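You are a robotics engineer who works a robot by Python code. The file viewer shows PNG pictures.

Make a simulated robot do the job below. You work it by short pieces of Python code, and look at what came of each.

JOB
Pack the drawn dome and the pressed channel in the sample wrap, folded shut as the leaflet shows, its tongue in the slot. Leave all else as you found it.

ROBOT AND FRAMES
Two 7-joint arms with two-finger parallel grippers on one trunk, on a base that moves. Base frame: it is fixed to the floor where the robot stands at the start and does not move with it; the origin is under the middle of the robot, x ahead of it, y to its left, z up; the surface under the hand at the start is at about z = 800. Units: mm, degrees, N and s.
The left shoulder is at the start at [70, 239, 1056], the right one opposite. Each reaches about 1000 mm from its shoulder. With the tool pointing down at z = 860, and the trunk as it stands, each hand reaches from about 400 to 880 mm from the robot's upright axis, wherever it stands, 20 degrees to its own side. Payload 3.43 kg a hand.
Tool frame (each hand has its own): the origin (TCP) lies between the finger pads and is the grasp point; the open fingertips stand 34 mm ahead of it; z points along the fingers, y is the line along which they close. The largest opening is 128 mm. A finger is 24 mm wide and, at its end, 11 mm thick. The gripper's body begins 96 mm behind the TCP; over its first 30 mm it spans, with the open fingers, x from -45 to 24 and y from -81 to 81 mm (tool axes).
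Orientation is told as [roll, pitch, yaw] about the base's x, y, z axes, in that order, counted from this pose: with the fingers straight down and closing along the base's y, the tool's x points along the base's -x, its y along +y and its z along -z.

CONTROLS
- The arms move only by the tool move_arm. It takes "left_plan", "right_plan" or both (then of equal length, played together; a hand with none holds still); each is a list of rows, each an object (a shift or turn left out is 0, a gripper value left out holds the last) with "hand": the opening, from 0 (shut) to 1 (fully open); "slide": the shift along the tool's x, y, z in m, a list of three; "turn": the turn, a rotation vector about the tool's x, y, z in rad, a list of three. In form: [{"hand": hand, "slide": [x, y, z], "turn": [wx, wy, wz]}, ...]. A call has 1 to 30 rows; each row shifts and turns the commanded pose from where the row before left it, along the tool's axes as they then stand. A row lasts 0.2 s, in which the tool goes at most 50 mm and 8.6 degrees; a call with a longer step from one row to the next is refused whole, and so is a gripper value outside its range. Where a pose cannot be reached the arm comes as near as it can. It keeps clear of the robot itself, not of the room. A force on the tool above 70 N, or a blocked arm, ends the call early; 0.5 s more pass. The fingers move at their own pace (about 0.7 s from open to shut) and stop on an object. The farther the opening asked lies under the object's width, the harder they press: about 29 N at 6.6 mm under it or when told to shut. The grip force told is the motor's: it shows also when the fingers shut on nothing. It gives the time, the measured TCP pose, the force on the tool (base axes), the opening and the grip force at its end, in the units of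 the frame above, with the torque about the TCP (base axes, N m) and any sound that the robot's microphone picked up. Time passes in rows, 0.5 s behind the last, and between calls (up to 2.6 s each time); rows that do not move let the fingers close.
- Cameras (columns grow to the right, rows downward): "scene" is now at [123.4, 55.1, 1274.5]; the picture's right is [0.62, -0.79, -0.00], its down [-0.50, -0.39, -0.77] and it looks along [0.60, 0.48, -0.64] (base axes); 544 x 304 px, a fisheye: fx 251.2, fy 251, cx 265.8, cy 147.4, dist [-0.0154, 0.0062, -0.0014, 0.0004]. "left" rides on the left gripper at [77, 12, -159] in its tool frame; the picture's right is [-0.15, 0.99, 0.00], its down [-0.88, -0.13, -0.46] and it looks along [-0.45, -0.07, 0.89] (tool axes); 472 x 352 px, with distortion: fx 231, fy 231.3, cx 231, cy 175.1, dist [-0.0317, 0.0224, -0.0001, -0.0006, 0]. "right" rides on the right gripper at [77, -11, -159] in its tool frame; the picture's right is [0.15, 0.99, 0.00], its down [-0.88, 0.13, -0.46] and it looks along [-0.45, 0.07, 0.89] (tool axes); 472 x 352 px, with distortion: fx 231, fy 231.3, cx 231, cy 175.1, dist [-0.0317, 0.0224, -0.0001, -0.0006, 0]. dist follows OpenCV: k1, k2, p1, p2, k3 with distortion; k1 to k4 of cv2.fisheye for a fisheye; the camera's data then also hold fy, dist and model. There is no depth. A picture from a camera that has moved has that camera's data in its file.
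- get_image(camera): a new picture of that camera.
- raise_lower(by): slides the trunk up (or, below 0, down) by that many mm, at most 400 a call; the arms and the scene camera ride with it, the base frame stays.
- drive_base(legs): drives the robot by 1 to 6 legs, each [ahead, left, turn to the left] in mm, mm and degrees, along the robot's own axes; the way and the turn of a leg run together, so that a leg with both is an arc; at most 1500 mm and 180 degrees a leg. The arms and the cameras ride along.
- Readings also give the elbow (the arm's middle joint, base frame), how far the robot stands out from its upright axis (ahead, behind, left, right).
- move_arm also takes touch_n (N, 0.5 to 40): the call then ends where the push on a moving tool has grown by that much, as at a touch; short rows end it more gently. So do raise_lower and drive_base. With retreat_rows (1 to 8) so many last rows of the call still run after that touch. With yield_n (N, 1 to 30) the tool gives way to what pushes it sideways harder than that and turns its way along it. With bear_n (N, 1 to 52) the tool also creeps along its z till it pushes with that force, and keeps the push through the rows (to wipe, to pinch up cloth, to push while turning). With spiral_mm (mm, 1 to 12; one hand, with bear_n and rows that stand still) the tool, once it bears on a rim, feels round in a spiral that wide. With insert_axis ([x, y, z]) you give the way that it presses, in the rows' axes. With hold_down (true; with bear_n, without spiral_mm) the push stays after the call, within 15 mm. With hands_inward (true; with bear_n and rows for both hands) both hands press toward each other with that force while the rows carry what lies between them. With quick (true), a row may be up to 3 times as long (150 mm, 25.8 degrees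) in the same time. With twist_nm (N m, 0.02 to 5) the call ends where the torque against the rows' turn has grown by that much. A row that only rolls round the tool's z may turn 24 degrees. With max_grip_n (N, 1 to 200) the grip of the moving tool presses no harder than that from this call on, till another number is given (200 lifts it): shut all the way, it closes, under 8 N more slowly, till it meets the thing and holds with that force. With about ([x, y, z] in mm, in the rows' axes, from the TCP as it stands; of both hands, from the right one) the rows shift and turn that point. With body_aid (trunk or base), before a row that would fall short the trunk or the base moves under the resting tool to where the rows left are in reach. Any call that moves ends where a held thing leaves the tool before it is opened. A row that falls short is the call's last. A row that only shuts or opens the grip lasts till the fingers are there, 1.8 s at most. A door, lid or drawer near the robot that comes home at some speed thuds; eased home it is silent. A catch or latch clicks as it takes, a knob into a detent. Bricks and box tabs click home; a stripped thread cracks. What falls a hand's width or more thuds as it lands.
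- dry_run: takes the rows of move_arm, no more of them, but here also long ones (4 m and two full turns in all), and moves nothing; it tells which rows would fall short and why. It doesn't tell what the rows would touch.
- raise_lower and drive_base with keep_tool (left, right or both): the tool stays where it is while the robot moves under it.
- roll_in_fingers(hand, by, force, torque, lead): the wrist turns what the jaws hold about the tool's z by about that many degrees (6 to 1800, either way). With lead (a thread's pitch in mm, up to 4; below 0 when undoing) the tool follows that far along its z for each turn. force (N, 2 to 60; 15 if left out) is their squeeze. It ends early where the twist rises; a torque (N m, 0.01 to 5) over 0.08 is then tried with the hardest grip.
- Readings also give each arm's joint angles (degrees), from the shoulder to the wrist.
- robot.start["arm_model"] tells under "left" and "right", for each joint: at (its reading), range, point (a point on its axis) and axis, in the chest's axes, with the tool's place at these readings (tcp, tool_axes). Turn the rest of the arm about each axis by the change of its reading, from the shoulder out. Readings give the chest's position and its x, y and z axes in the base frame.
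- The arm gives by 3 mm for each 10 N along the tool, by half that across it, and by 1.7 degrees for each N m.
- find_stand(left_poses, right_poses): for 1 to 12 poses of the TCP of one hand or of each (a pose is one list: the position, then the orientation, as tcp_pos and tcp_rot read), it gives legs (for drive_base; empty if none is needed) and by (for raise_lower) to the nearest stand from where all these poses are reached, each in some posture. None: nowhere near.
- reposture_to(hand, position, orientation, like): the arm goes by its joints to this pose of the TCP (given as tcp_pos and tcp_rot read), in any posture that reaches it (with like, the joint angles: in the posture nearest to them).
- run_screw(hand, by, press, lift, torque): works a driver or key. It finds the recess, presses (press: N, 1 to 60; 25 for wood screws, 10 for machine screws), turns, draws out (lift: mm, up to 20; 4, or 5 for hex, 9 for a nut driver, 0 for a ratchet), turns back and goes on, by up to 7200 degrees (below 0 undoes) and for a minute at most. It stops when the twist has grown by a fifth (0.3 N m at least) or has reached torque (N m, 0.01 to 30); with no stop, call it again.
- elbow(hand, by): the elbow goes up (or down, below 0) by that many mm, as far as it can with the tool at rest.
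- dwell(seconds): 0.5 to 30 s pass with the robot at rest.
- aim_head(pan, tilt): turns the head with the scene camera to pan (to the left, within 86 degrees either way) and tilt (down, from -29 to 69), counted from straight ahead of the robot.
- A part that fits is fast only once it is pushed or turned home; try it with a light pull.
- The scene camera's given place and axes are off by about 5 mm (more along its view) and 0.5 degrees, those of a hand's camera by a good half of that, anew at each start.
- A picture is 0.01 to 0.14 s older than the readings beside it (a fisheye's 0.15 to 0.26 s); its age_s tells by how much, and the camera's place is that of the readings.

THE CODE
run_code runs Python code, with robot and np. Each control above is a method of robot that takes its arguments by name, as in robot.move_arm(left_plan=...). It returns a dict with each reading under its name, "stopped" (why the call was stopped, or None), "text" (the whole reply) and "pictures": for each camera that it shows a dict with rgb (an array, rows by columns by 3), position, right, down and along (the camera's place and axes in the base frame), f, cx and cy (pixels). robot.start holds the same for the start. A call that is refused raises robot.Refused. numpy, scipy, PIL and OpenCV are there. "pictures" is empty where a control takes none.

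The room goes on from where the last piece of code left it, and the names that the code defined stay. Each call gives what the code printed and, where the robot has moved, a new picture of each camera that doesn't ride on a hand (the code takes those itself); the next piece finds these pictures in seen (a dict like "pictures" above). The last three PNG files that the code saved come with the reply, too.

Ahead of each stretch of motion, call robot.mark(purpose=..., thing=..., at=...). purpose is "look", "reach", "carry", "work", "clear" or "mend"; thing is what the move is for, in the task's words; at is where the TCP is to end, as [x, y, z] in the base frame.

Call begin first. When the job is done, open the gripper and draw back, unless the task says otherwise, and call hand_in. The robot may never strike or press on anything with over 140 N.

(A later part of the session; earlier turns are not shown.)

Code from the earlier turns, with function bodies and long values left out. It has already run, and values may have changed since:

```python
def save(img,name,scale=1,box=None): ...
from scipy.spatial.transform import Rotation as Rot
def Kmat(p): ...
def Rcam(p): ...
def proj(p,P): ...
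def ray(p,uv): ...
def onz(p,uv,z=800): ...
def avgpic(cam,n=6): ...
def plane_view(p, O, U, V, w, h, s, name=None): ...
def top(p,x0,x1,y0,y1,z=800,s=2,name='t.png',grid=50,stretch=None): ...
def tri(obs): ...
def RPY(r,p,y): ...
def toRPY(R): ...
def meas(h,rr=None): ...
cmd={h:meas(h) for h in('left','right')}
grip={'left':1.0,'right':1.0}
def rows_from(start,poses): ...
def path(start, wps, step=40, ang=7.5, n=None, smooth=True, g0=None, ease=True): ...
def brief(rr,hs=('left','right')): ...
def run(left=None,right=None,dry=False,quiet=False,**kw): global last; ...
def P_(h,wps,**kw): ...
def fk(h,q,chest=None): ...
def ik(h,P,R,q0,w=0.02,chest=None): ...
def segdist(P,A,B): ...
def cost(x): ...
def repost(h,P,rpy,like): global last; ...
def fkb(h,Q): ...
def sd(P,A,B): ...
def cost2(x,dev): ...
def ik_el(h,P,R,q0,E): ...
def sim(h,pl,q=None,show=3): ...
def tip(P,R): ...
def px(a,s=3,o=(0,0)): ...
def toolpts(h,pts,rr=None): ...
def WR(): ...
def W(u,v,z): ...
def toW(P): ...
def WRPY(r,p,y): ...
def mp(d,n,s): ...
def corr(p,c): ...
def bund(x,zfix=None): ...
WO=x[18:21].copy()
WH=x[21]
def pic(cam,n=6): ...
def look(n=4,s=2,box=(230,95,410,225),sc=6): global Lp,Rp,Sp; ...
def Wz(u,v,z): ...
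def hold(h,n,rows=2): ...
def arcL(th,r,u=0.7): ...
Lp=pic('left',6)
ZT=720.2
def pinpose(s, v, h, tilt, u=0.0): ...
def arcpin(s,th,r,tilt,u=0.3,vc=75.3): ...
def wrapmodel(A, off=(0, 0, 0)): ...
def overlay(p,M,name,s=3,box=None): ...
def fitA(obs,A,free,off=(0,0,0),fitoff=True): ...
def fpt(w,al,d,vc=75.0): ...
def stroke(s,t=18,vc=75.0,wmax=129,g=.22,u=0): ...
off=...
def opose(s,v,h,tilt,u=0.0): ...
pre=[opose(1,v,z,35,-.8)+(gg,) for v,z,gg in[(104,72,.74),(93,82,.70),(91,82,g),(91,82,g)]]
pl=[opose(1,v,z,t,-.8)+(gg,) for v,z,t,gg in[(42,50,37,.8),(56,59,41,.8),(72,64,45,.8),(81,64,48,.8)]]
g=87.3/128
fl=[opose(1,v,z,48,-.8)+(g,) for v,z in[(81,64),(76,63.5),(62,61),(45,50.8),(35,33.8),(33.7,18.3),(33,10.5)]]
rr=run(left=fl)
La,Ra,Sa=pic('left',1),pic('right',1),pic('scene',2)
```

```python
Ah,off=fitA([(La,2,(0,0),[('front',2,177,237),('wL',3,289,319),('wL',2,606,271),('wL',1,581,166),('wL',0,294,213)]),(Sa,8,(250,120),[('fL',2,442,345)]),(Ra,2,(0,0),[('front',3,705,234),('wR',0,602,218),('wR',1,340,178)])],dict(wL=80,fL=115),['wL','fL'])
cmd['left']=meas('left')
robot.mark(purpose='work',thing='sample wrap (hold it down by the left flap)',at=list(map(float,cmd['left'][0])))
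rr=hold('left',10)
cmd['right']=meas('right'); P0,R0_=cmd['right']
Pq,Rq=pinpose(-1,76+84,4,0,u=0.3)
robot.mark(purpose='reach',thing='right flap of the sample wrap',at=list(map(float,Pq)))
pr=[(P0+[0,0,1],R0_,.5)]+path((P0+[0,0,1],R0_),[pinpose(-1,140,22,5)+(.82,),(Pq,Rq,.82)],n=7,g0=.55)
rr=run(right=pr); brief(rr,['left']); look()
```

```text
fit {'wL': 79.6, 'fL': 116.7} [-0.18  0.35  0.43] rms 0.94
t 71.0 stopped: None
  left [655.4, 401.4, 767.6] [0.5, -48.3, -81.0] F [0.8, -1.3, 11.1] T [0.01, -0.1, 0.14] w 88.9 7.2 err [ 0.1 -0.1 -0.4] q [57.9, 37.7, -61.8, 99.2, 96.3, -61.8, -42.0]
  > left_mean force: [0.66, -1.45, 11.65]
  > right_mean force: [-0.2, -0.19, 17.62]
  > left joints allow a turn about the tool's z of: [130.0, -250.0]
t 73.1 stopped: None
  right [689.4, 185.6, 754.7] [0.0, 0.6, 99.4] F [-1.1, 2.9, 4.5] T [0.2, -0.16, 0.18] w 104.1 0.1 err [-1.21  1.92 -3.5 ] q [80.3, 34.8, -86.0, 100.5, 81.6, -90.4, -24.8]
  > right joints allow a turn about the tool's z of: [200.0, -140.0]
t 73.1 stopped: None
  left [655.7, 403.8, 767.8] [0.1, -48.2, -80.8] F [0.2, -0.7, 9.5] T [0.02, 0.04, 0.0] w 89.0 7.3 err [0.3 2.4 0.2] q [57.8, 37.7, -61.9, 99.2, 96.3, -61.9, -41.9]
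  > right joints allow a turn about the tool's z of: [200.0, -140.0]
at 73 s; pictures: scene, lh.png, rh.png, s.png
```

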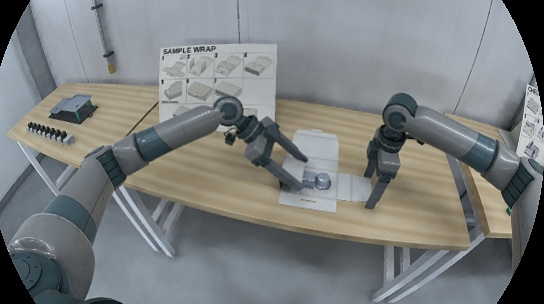

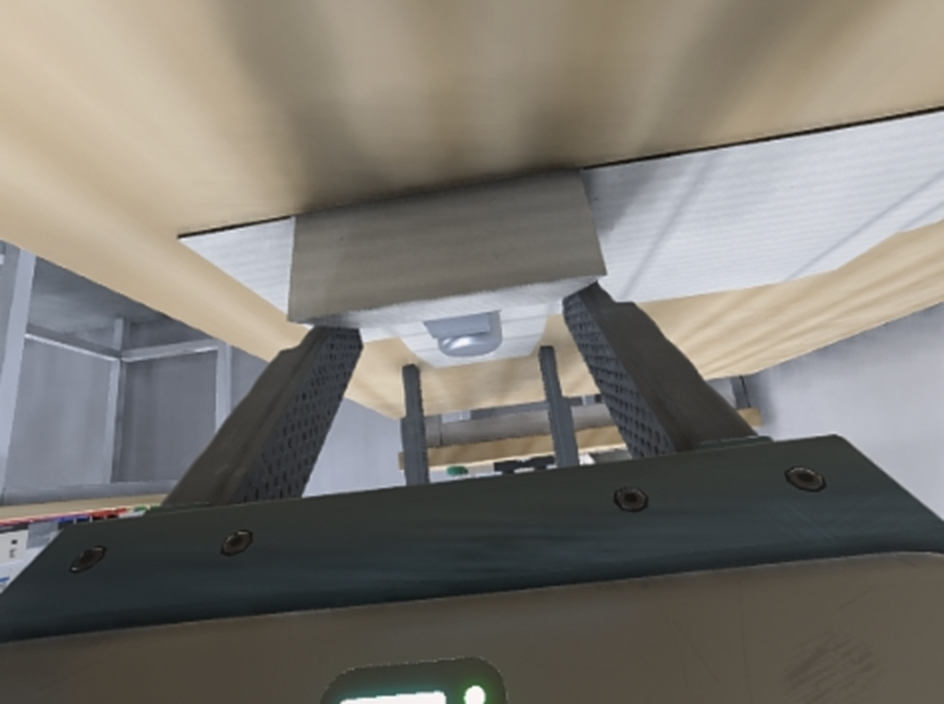

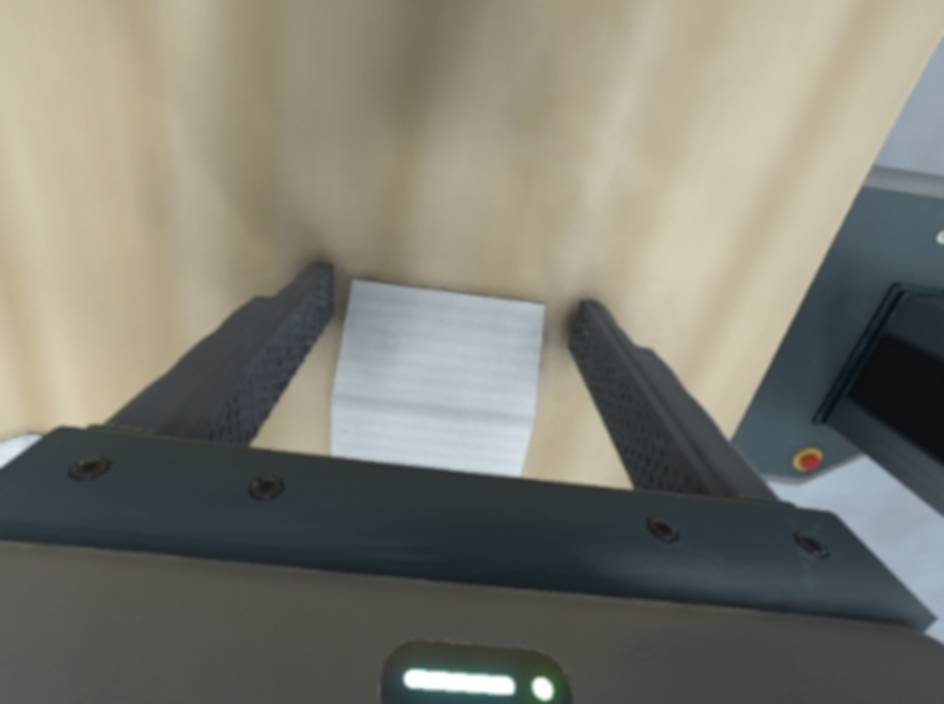

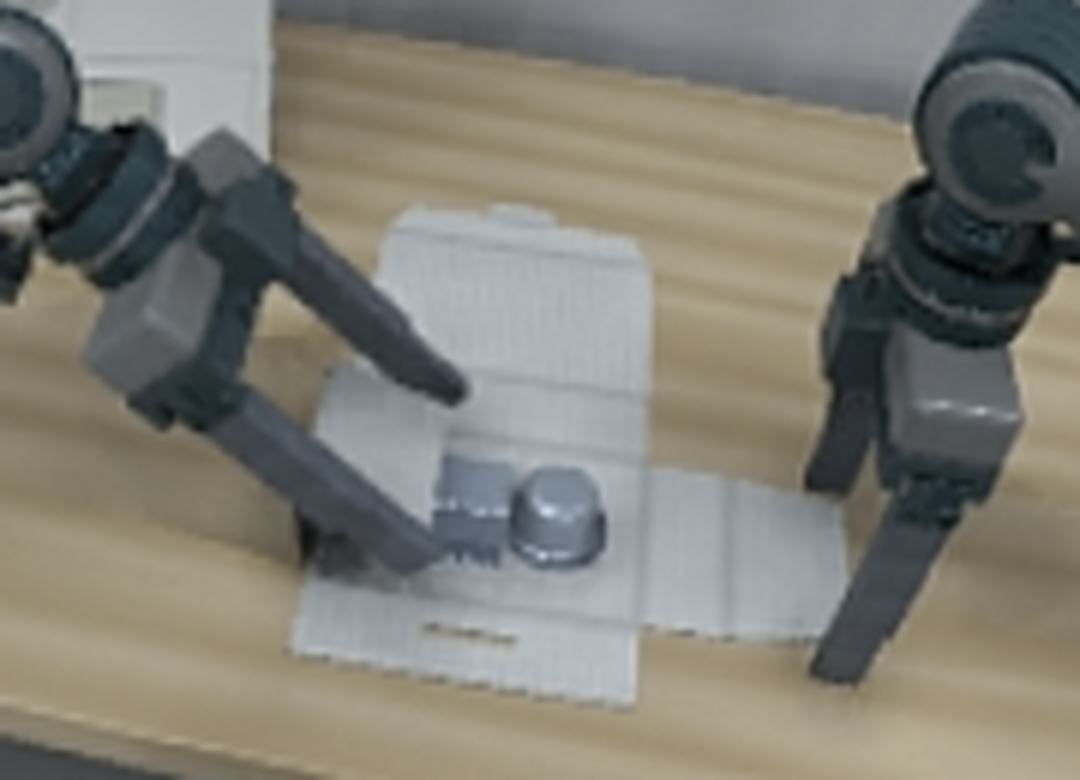

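```python
cmd['right']=(Pq+[-.5,1.0,-5.2],WRPY(0,.5,90))
U=2.2
p0=pinpose(-1,75.6+84,-0.7,0,U)
pr=[p0+(.80,),p0+(.80,),p0+(.55,)]
pr+=[pinpose(-1,75.6+84-h*h/168,h,t,U)+(None,) for h,t in[(0.5,0),(2.5,3),(6,10),(10,18),(15,25)]]
pr+=[arcpin(-1,th,83.9,np.interp(th,[10,50,112],[27,27,18]),U,75.6)+(None,) for th in[16,25,36,48,60,72,84,96,106,114]]
pr+=[opose(-1,v,z,18,U)+(None,) for v,z in[(50,66.5),(36,59),(24,51),(16,44)]]
robot.mark(purpose='work',thing='right side wall of the sample wrap (fold up)',at=list(map(float,pr[-1][0])))
rr=run(right=pr,dry=True)
if 'every row' in rr['text']:
    rr=run(right=pr,max_grip_n=5); brief(rr,['left']); look()
```

```text
every row is in reach
t 78.6 stopped: stopped in row 16 (right hand): the held thing left the tool; the commanded pose is now the measured one
  right [679.9, 247.1, 829.8] [0.5, -21.8, 99.1] F [-1.2, -0.8, -0.8] T [-0.03, -0.03, -0.01] w 71.2 0.7 err [ 12.62 -91.75  29.56] q [79.9, 37.0, -75.9, 101.5, 93.7, -80.0, -27.2]
  > right joints allow a turn about the tool's z of: [200.0, -140.0]
  > stopped in row 16 (right hand): the held thing left the tool; the commanded pose is now the measured one
t 78.6 stopped: stopped in row 16 (right hand): the held thing left the tool; the commanded pose is now the measured one
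  left [656.9, 403.8, 767.8] [-0.3, -48.2, -79.9] F [1.4, 0.2, 9.8] T [0.01, 0.18, 0.2] w 89.1 7.9 err [1.5 2.4 0.2] q [57.9, 37.8, -61.8, 99.2, 96.1, -61.7, -41.3]
  > right joints allow a turn about the tool's z of: [200.0, -140.0]
  > stopped in row 16 (right hand): the held thing left the tool; the commanded pose is now the measured one
at 79 s; pictures: scene, lh.png, rh.png, s.png
```

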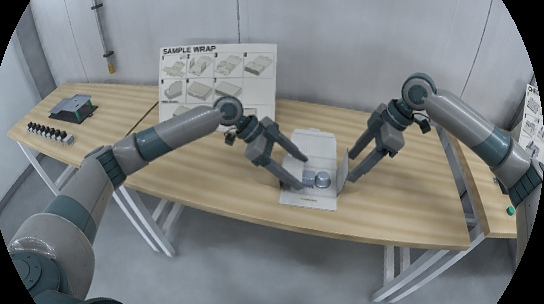

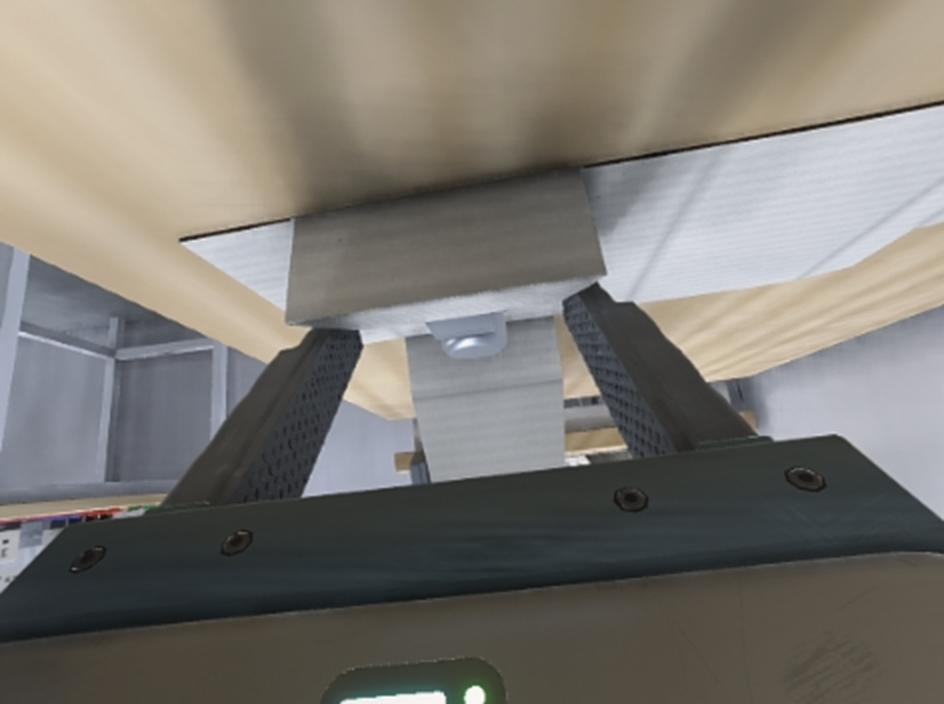

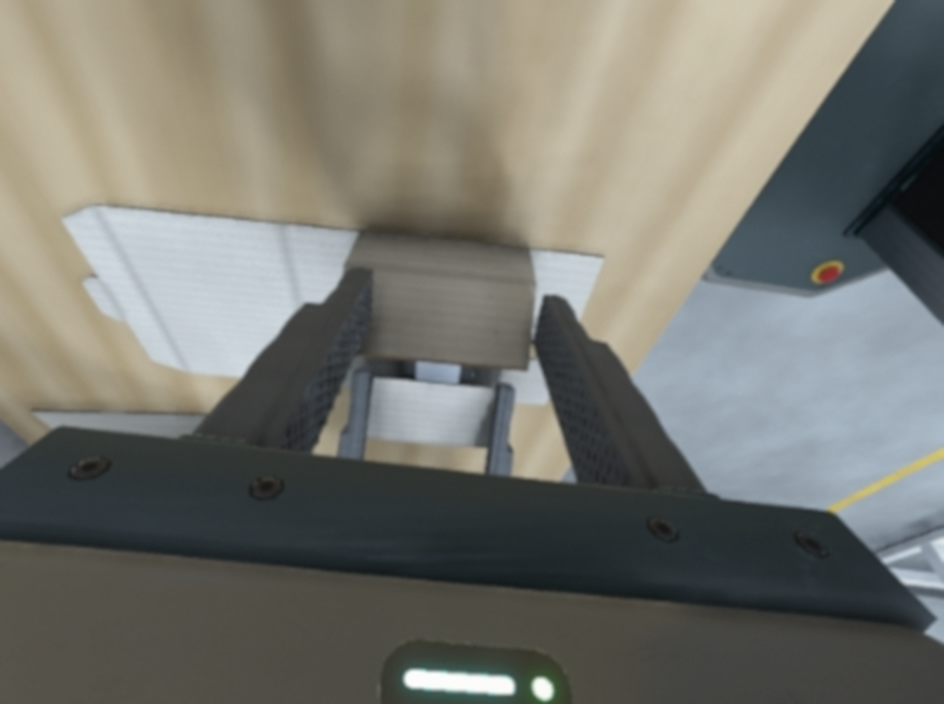

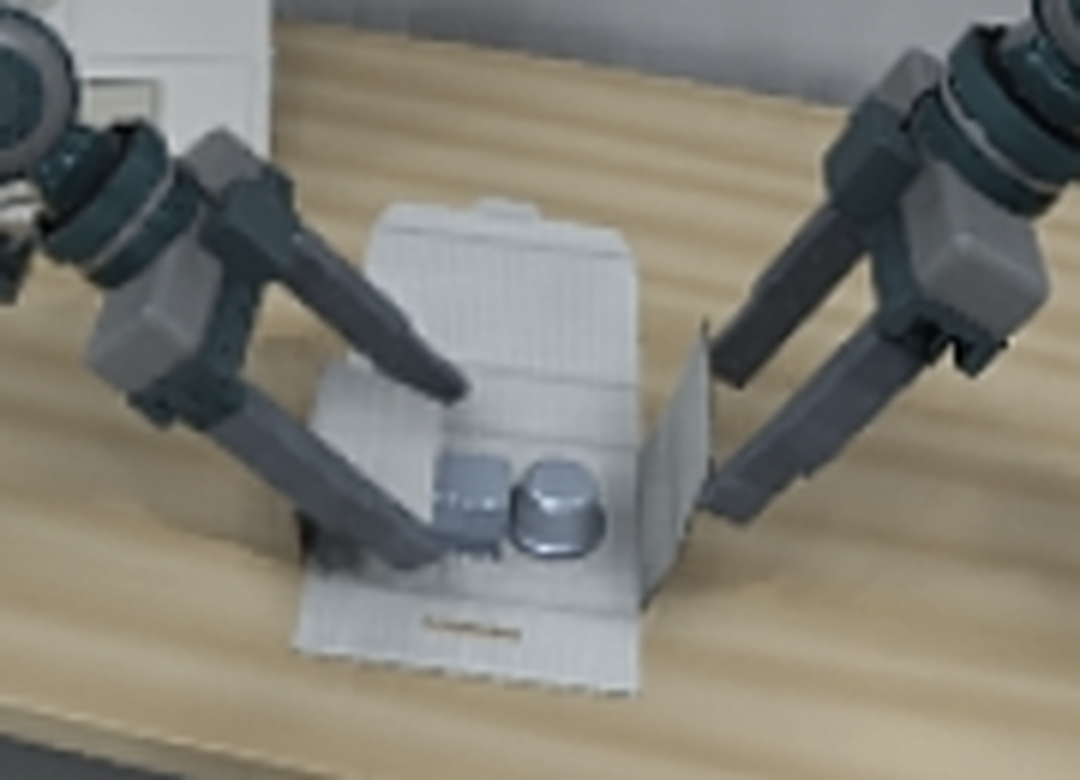

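```python
A,off=fitA([(Rp,2,(0,0),[('front',3,605,257),('wR',0,529,250),('wR',1,359,232),('lip',0,97,205),('lip',3,62,219),('lip',2,155,362),('fR',3,528,371),('wR',3,535,286)]),(Sp,6,(230,95),[('fR',2,707,320),('front',3,640,692),('front',2,293,648),('lip',2,393,203),('lip',3,617,230)]),(Lp,2,(0,0),[('front',2,180,241),('wR',3,412,398),('wR',2,562,378),('wL',3,286,322),('wL',2,606,274)])],dict(wL=80,fL=117,wR=65,fR=35),['wL','wR','fR'])
def rebase(off):
    global WO,WH
    WO=W(off[0],off[1],0); WH=WH+off[2]; print('WO',WO,'WH',WH)
rebase(off); off=np.zeros(3)
print(toW(toolpts('right',[[-12,0,34]])))
st=stroke(-1,18,76.0,129,.3)[2:9]
robot.mark(purpose='work',thing='right side wall of the sample wrap (fold up)',at=list(map(float,st[-1][0])))
rr=run(right=st,dry=True)
if 'every row' in rr['text']:
    rr=run(right=st,max_grip_n=200); brief(rr,['left']); look()
```

```text
fit {'wL': 80.0, 'fL': 117, 'wR': 80.1, 'fR': 6.5} [3.8 1.8 2.8] rms 0.94
WO [666.14 355.78 721.67] WH 12.04839615478944
[[ -8.3  -85.41  81.02]]
every row is in reach
t 80.4 stopped: None
  right [666.1, 332.8, 793.7] [0.8, -17.6, 102.3] F [-14.2, -7.0, 1.0] T [-0.16, 0.34, 0.31] w 40.7 7.2 err [-4.83 -0.54 -1.47] q [79.2, 24.8, -79.4, 95.9, 88.5, -81.0, -24.0]
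  > right joints allow a turn about the tool's z of: [190.0, -140.0]
t 80.4 stopped: None
  left [661.2, 407.3, 765.2] [1.0, -48.0, -79.3] F [13.1, 7.6, 9.4] T [0.11, -0.16, 0.97] w 90.5 12.5 err [ 5.8  5.9 -2.4] q [57.5, 38.2, -61.8, 99.6, 94.6, -60.5, -40.3]
  > right joints allow a turn about the tool's z of: [190.0, -140.0]
at 80 s; pictures: scene, lh.png, rh.png, s.png
```

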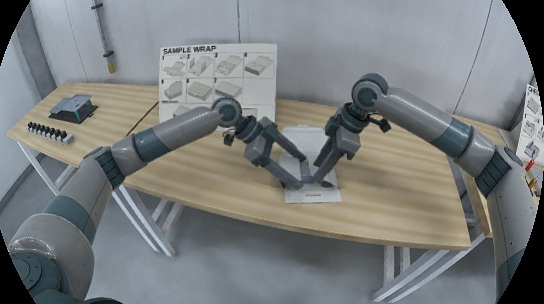

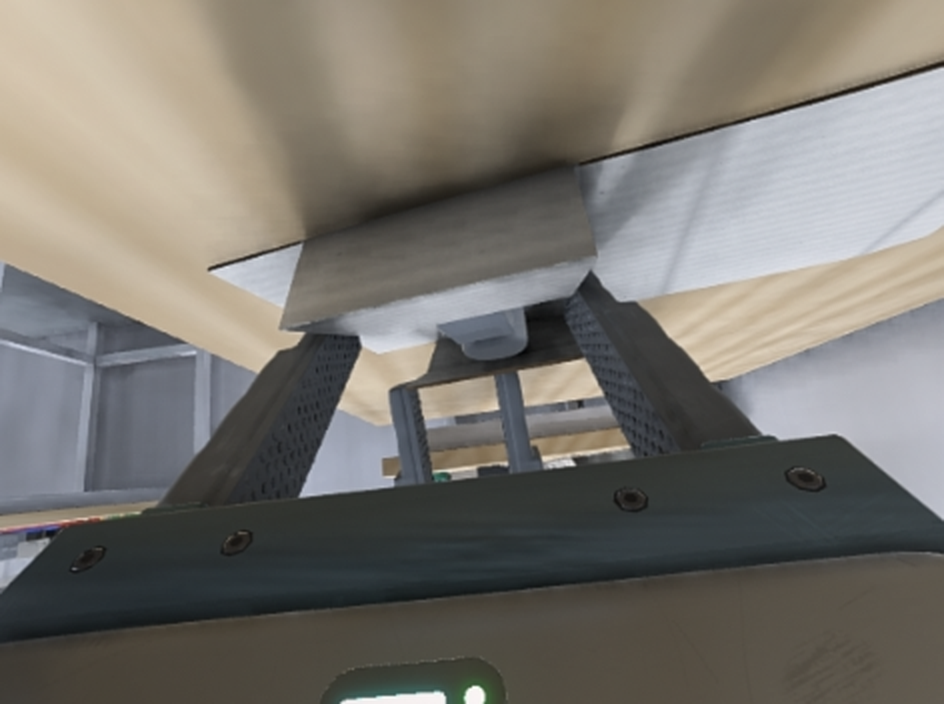

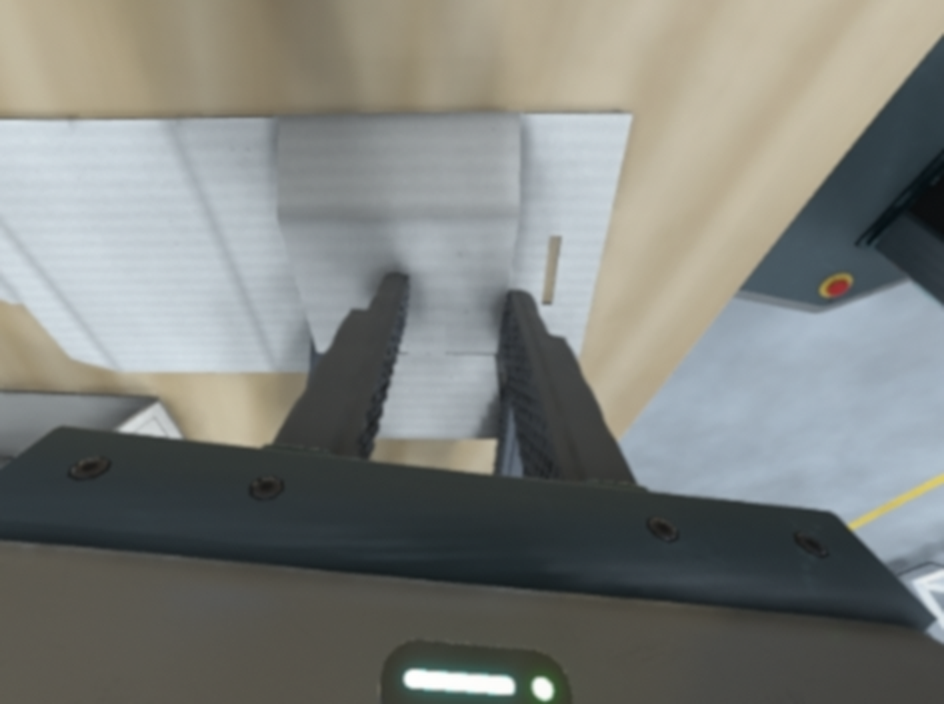

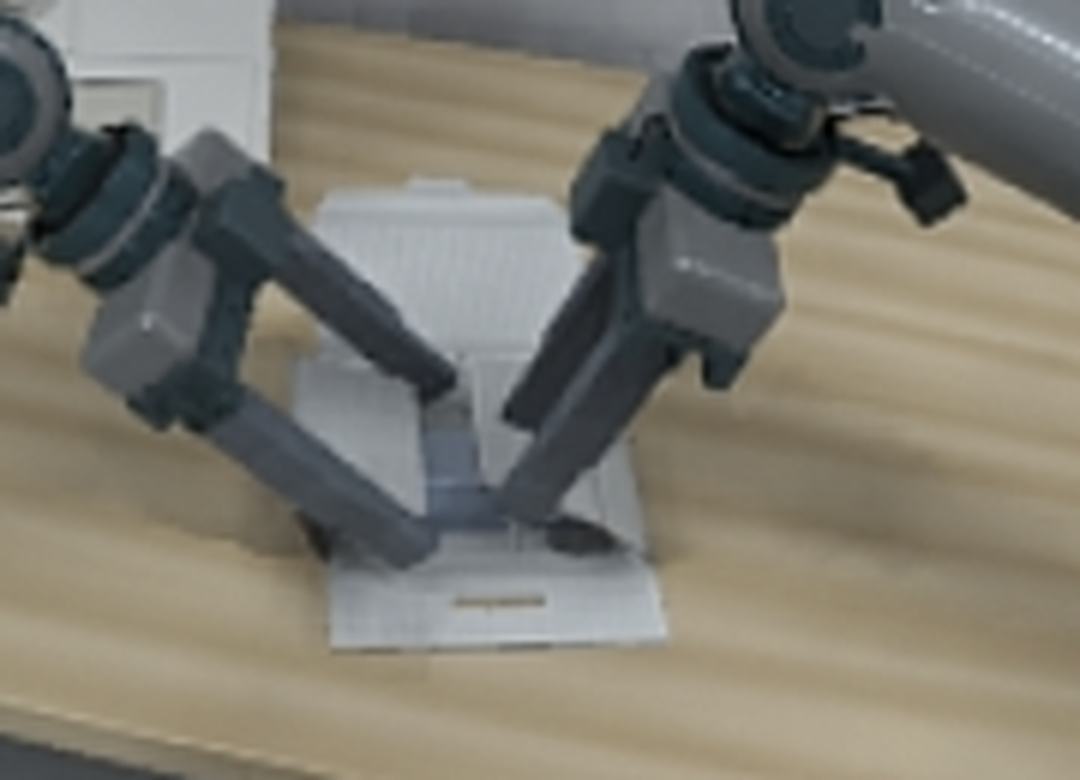

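```python
A,off=fitA([(Rp,2,(0,0),[('front',3,633,113),('wR',0,521,114),('wR',1,277,118),('wR',3,518,215),('wR',2,279,220),('lip',1,117,370),('lip',2,72,357),('back',2,274,371)]),(Sp,6,(230,95),[('fR',2,470,355),('front',3,667,637),('front',2,333,647),('lip',2,330,192),('lip',3,550,197)]),(Lp,2,(0,0),[('front',2,209,270),('wL',3,280,328),('wL',2,597,256)])],dict(wL=80,fL=117,wR=125,fR=45),['wL','wR','fR'],off=(15,0,8))
rebase(off); off=np.zeros(3)
print(toW(toolpts('right',[[12,0,34]])))
pr=[opose(-1,v,z,t,u)+(gg,) for v,z,t,u,gg in[(28,42,20,-17,.4),(38,52,25,-13,.5),(54,61,31,-8,.6),(72,66,38,-3,.7),(82,66,44,0,.82),(82,64,48,0,.86)]]
Rs=cmd['right'][1]
pr=[(p[0],Rot.from_euler('z',-7*(1-k/5),degrees=True).as_matrix()@p[1],p[2]) for k,p in enumerate(pr)]
robot.mark(purpose='reach',thing='right flap of the sample wrap',at=list(map(float,pr[-1][0])))
rr=run(right=pr); brief(rr,['left']); look()
```

```text
fit {'wL': 66.6, 'fL': 117, 'wR': 136.8, 'fR': 25.4} [15.77  0.79  9.86] rms 0.64
WO [681.4  359.85 721.67] WH 21.91000066028232
[[-24.95 -20.45  36.  ]]
t 83.1 stopped: None
  right [719.1, 266.9, 816.1] [-0.1, -48.0, 111.8] F [-0.2, 1.0, 0.3] T [0.0, 0.02, -0.08] w 110.2 0.0 err [ 0.67 -0.88  0.23] q [67.8, 35.0, -64.1, 82.8, 112.1, -75.6, -62.7]
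  > right joints allow a turn about the tool's z of: [260.0, -110.0]
t 83.1 stopped: None
  left [657.8, 403.8, 764.0] [0.9, -48.1, -81.0] F [2.2, 2.1, 10.8] T [-0.01, -0.21, 0.15] w 90.5 12.0 err [ 2.4  2.4 -3.6] q [57.5, 38.0, -61.8, 99.5, 95.6, -61.3, -41.8]
  > right joints allow a turn about the tool's z of: [260.0, -110.0]
at 83 s; pictures: scene, lh.png, rh.png, s.png
```

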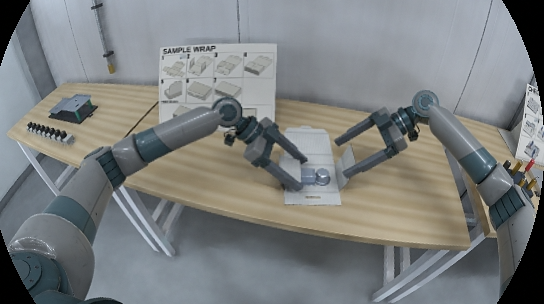

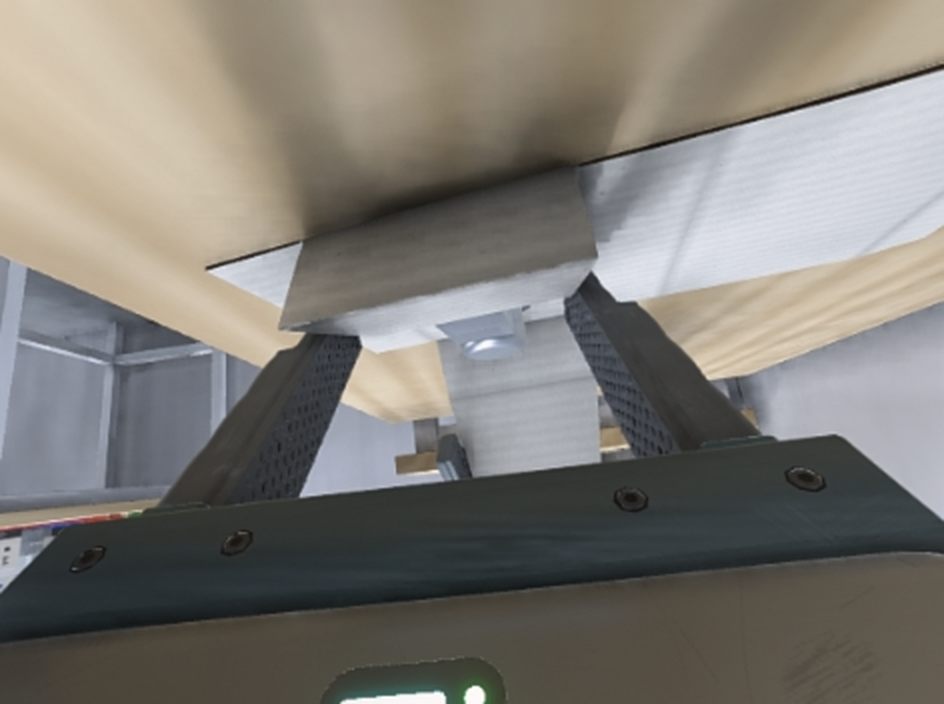

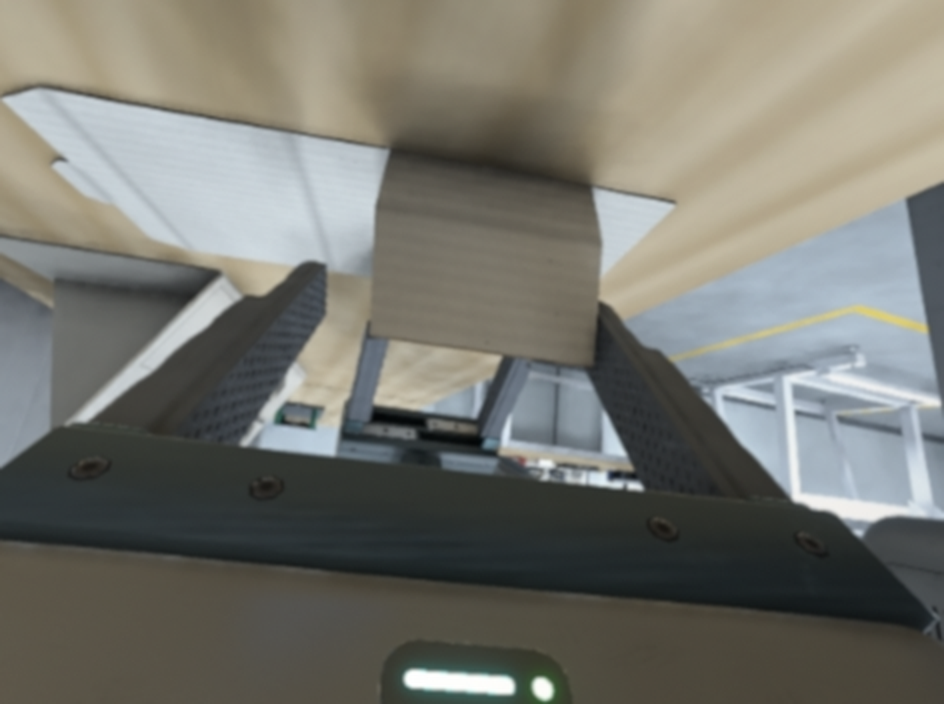

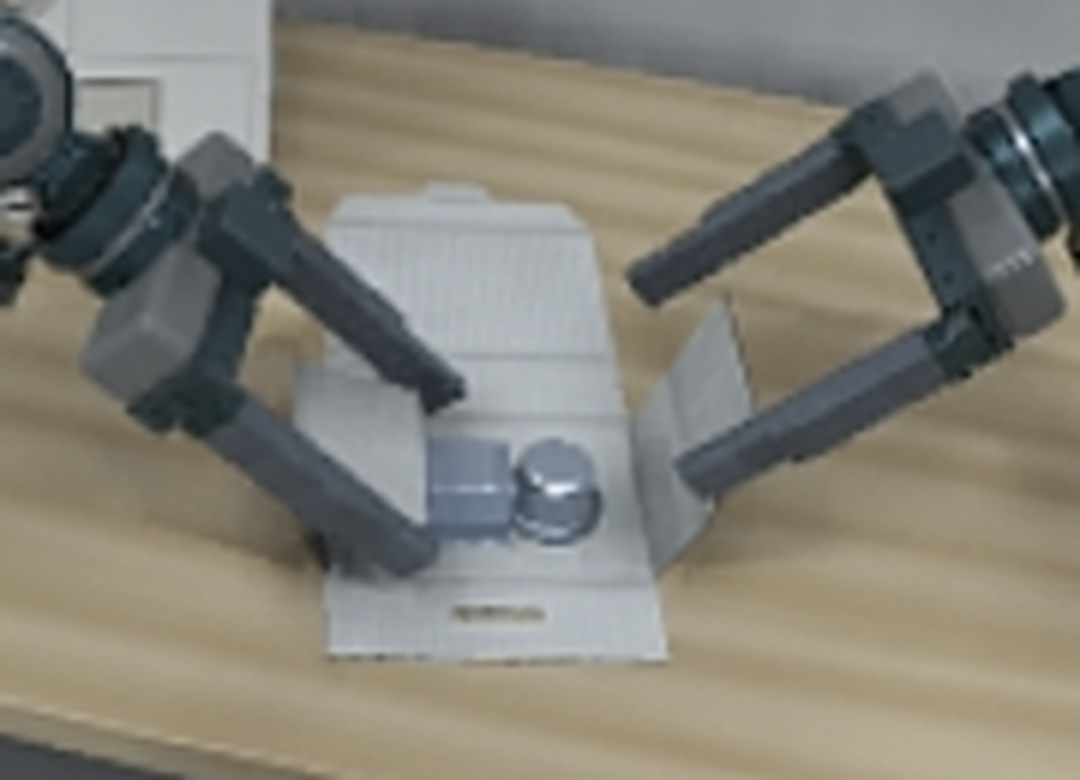

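```python
A,off=fitA([(Rp,2,(0,0),[('front',3,677,204),('wR',0,592,187),('wR',1,390,149),('wR',3,602,240),('wR',2,376,205),('lip',0,38,87),('lip',3,1,98),('fR',2,371,335),('fR',3,594,367),('tongue',3,52,165)]),(Sp,6,(230,95),[('fR',2,725,295),('front',3,667,660),('front',2,327,655),('lip',2,347,198),('lip',3,570,207)]),(Lp,2,(0,0),[('front',2,205,269),('wL',3,280,328),('wL',2,597,256)])],dict(wL=67,fL=125,wR=60,fR=20),['wL','wR','fR'],off=(-5,0,-1))
rebase(off); off=np.zeros(3)
print(toW(toolpts('right',[[12,0,34]])))
overlay(Rp,wrapmodel(A),'rh.png',2.5)
```

```text
fit {'wL': 67.2, 'fL': 125, 'wR': 66.9, 'fR': 12.0} [-7.09 -1.08 -1.89] rms 0.78
WO [675.22 356.2  721.67] WH 20.016469623525946
[[ 10.19 -81.69  62.77]]
at 83 s; pictures: rh.png
```

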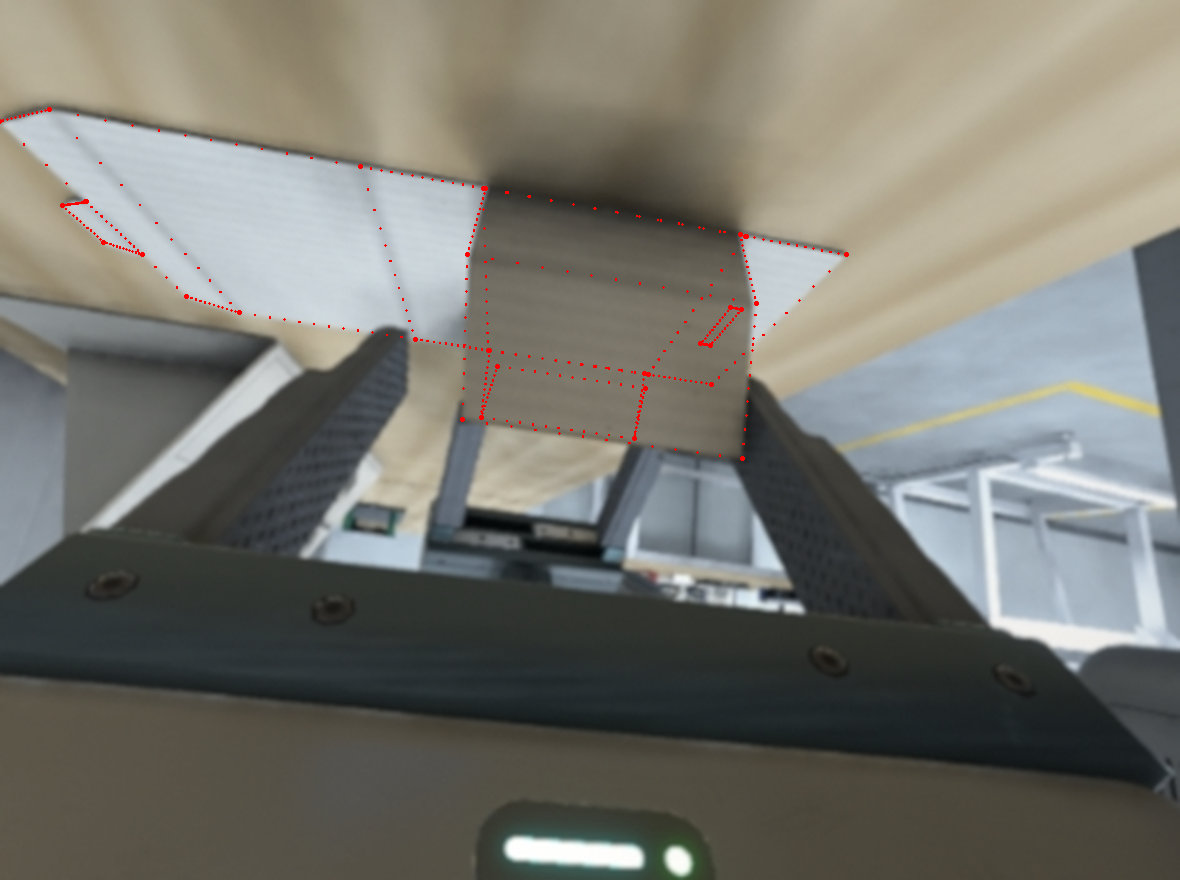

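```python
g=87.3/128
pre=[opose(-1,85,65,48,4)+(.84,),opose(-1,87,65,48,0)+(.82,),opose(-1,87,65,48,0)+(.78,)]
fl=[opose(-1,v,z,48,0)+(g,) for v,z in[(87,65),(80,65.5),(66,63),(50,54),(40,39),(39,24),(41,15)]]
robot.mark(purpose='work',thing='right flap of the sample wrap (fold down)',at=list(map(float,fl[-1][0])))
rr=run(right=pre+fl,dry=True)
if 'every row' in rr['text']:
    rr=run(right=pre+fl); brief(rr,['left']); look()
```

```text
every row is in reach
t 86.2 stopped: None
  right [696.0, 300.8, 772.9] [0.0, -48.7, 109.9] F [-3.8, -0.9, 16.9] T [-0.08, 0.23, 0.02] w 90.1 11.0 err [ 0.85 -0.68  6.03] q [63.8, 33.3, -65.8, 86.0, 108.1, -69.1, -59.5]
  > right joints allow a turn about the tool's z of: [260.0, -110.0]
t 86.2 stopped: None
  left [657.8, 403.4, 763.9] [0.9, -48.3, -80.8] F [5.3, 2.0, 9.9] T [0.07, -0.01, 0.12] w 90.0 11.2 err [ 2.4  2.  -3.7] q [57.3, 37.8, -61.8, 99.1, 95.6, -61.2, -42.0]
  > right joints allow a turn about the tool's z of: [260.0, -110.0]
at 86 s; pictures: scene, lh.png, rh.png, s.png
```

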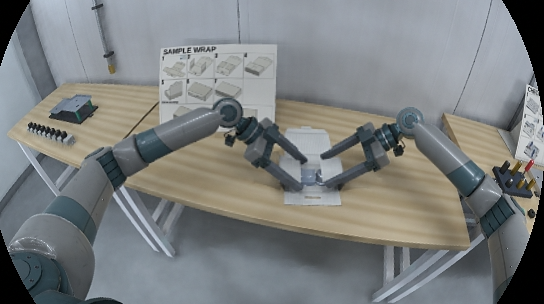

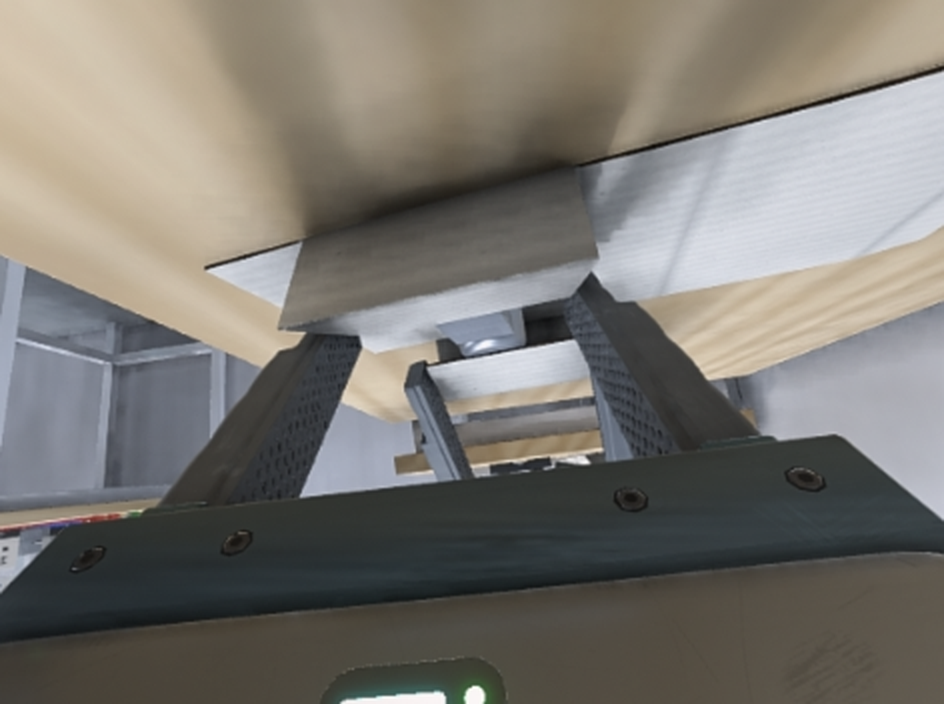

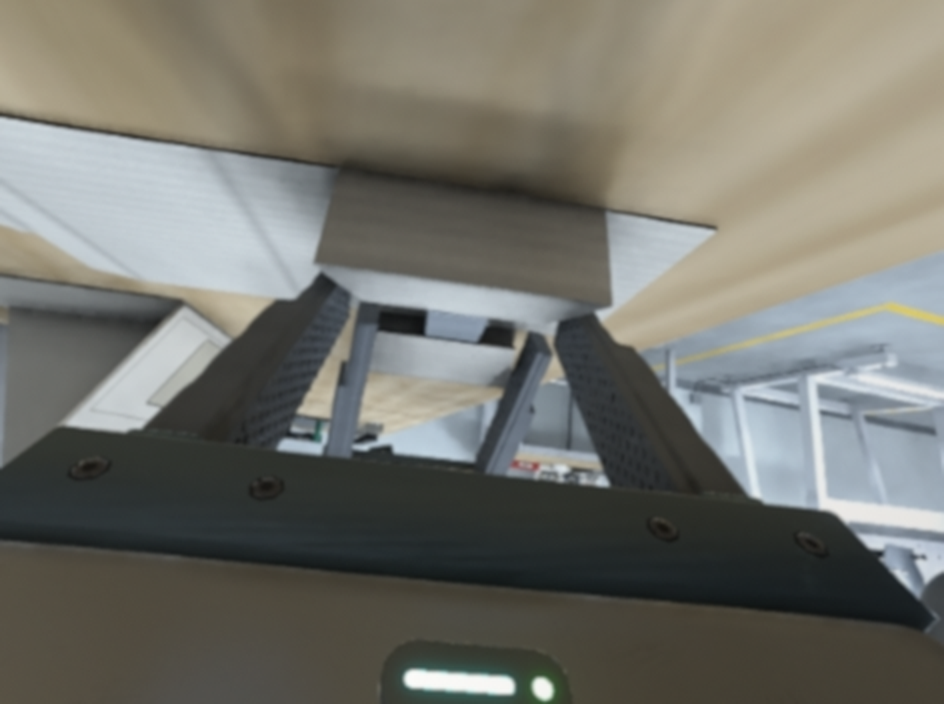

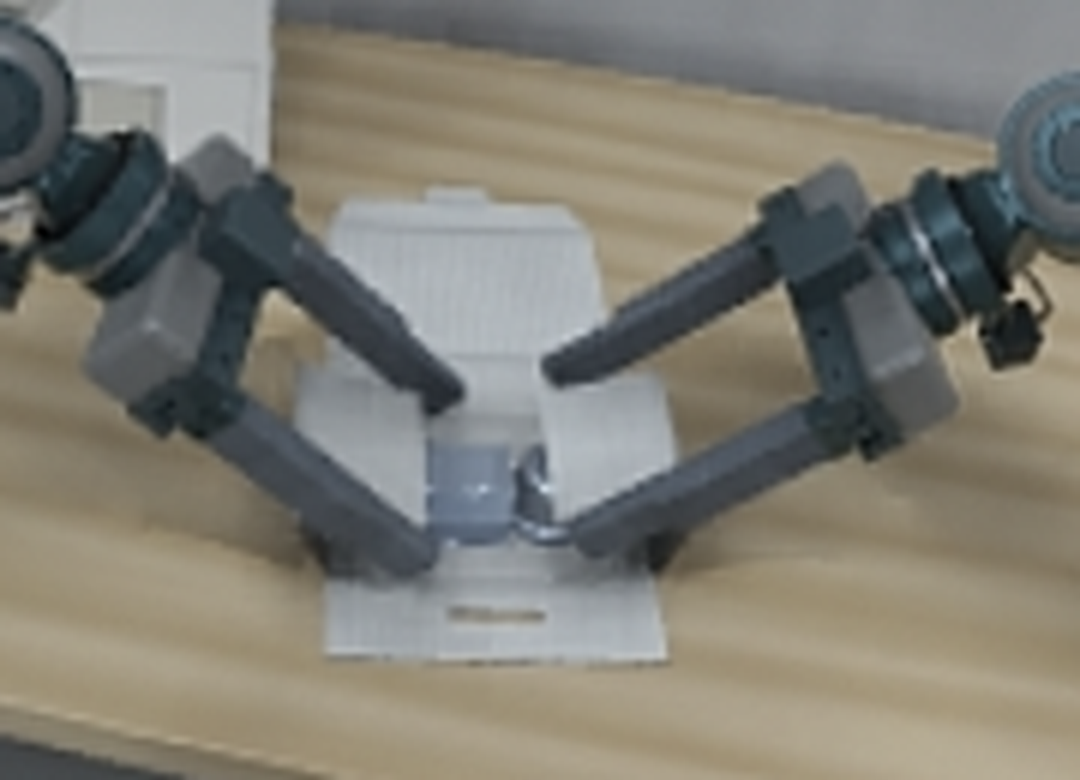

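```python
A,off=fitA([(Rp,2,(0,0),[('front',3,719,229),('wR',0,606,210),('wR',1,338,168),('wR',3,612,307),('wR',2,315,262)]),(Sp,6,(230,95),[('fR',2,537,385),('wR',2,660,368),('front',3,667,660),('front',2,325,655),('lip',2,347,198),('lip',3,570,207)]),(Lp,2,(0,0),[('front',2,204,269),('wL',3,279,328),('wL',2,598,256)])],dict(wL=67,fL=125,wR=75,fR=118),['wL','wR','fR'])
WOn=np.array([648.,351,721.67]);WHn=9.2
def rigid(P,R,s):
    Rz=Rot.from_euler('z',(WHn-WH)*s,degrees=True).as_matrix(); return WO+(WOn-WO)*s+Rz@(P-WO),Rz@R
cmd['left']=meas('left'); Pl,Rl_=cmd['left']; Pr,Rr_=cmd['right']
pinL=W(0,55,32)
outw=float(np.clip(42.3*(np.cos(np.radians(67))-np.cos(np.radians(A['wR']))),0,9)); print(outw)
Pr1=Pr+[0,0,4]-WR()[:,1]*outw
pl=[];pr=[]
for s in(0,0,.1,.3,.55,.8,.95,1):
    pl.append((Pl+[0,0,3]+rigid(pinL,Rl_,s)[0]-pinL,Rl_,None)); pr.append(rigid(Pr1,Rr_,s)+(None,))
robot.mark(purpose='mend',thing='sample wrap (turn it square again)',at=list(map(float,pr[-1][0])))
rr=run(left=pl,right=pr); WO,WH=WOn,WHn; look()
```

```text
fit {'wL': 66.6, 'fL': 125, 'wR': 79.0, 'fR': 108.2} [ 0.13 -0.51 -0.11] rms 0.66
8.456706230668427
t 88.2 stopped: stopped in row 8 (left hand): the held thing left the tool; the commanded pose is now the measured one
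  left [638.6, 400.5, 761.8] [0.2, -48.0, -80.8] F [1.4, 0.3, 0.7] T [-0.06, 0.0, 0.09] w 92.0 13.9 err [-2.01 -0.32 -5.1 ] q [56.5, 39.1, -62.0, 102.8, 94.7, -60.7, -39.8]
  right [660.6, 285.1, 770.6] [-0.2, -47.9, 99.3] F [0.2, 0.1, 2.5] T [0.02, -0.06, -0.04] w 89.8 10.3 err [ 1.94 -0.06 -0.27] q [61.4, 41.1, -67.8, 102.2, 99.1, -57.8, -41.6]
  > left joints allow a turn about the tool's z of: [130.0, -210.0]
  > right joints allow a turn about the tool's z of: [250.0, -130.0]
  > stopped in row 8 (left hand): the held thing left the tool; the commanded pose is now the measured one
at 88 s; pictures: scene, lh.png, rh.png, s.png
```

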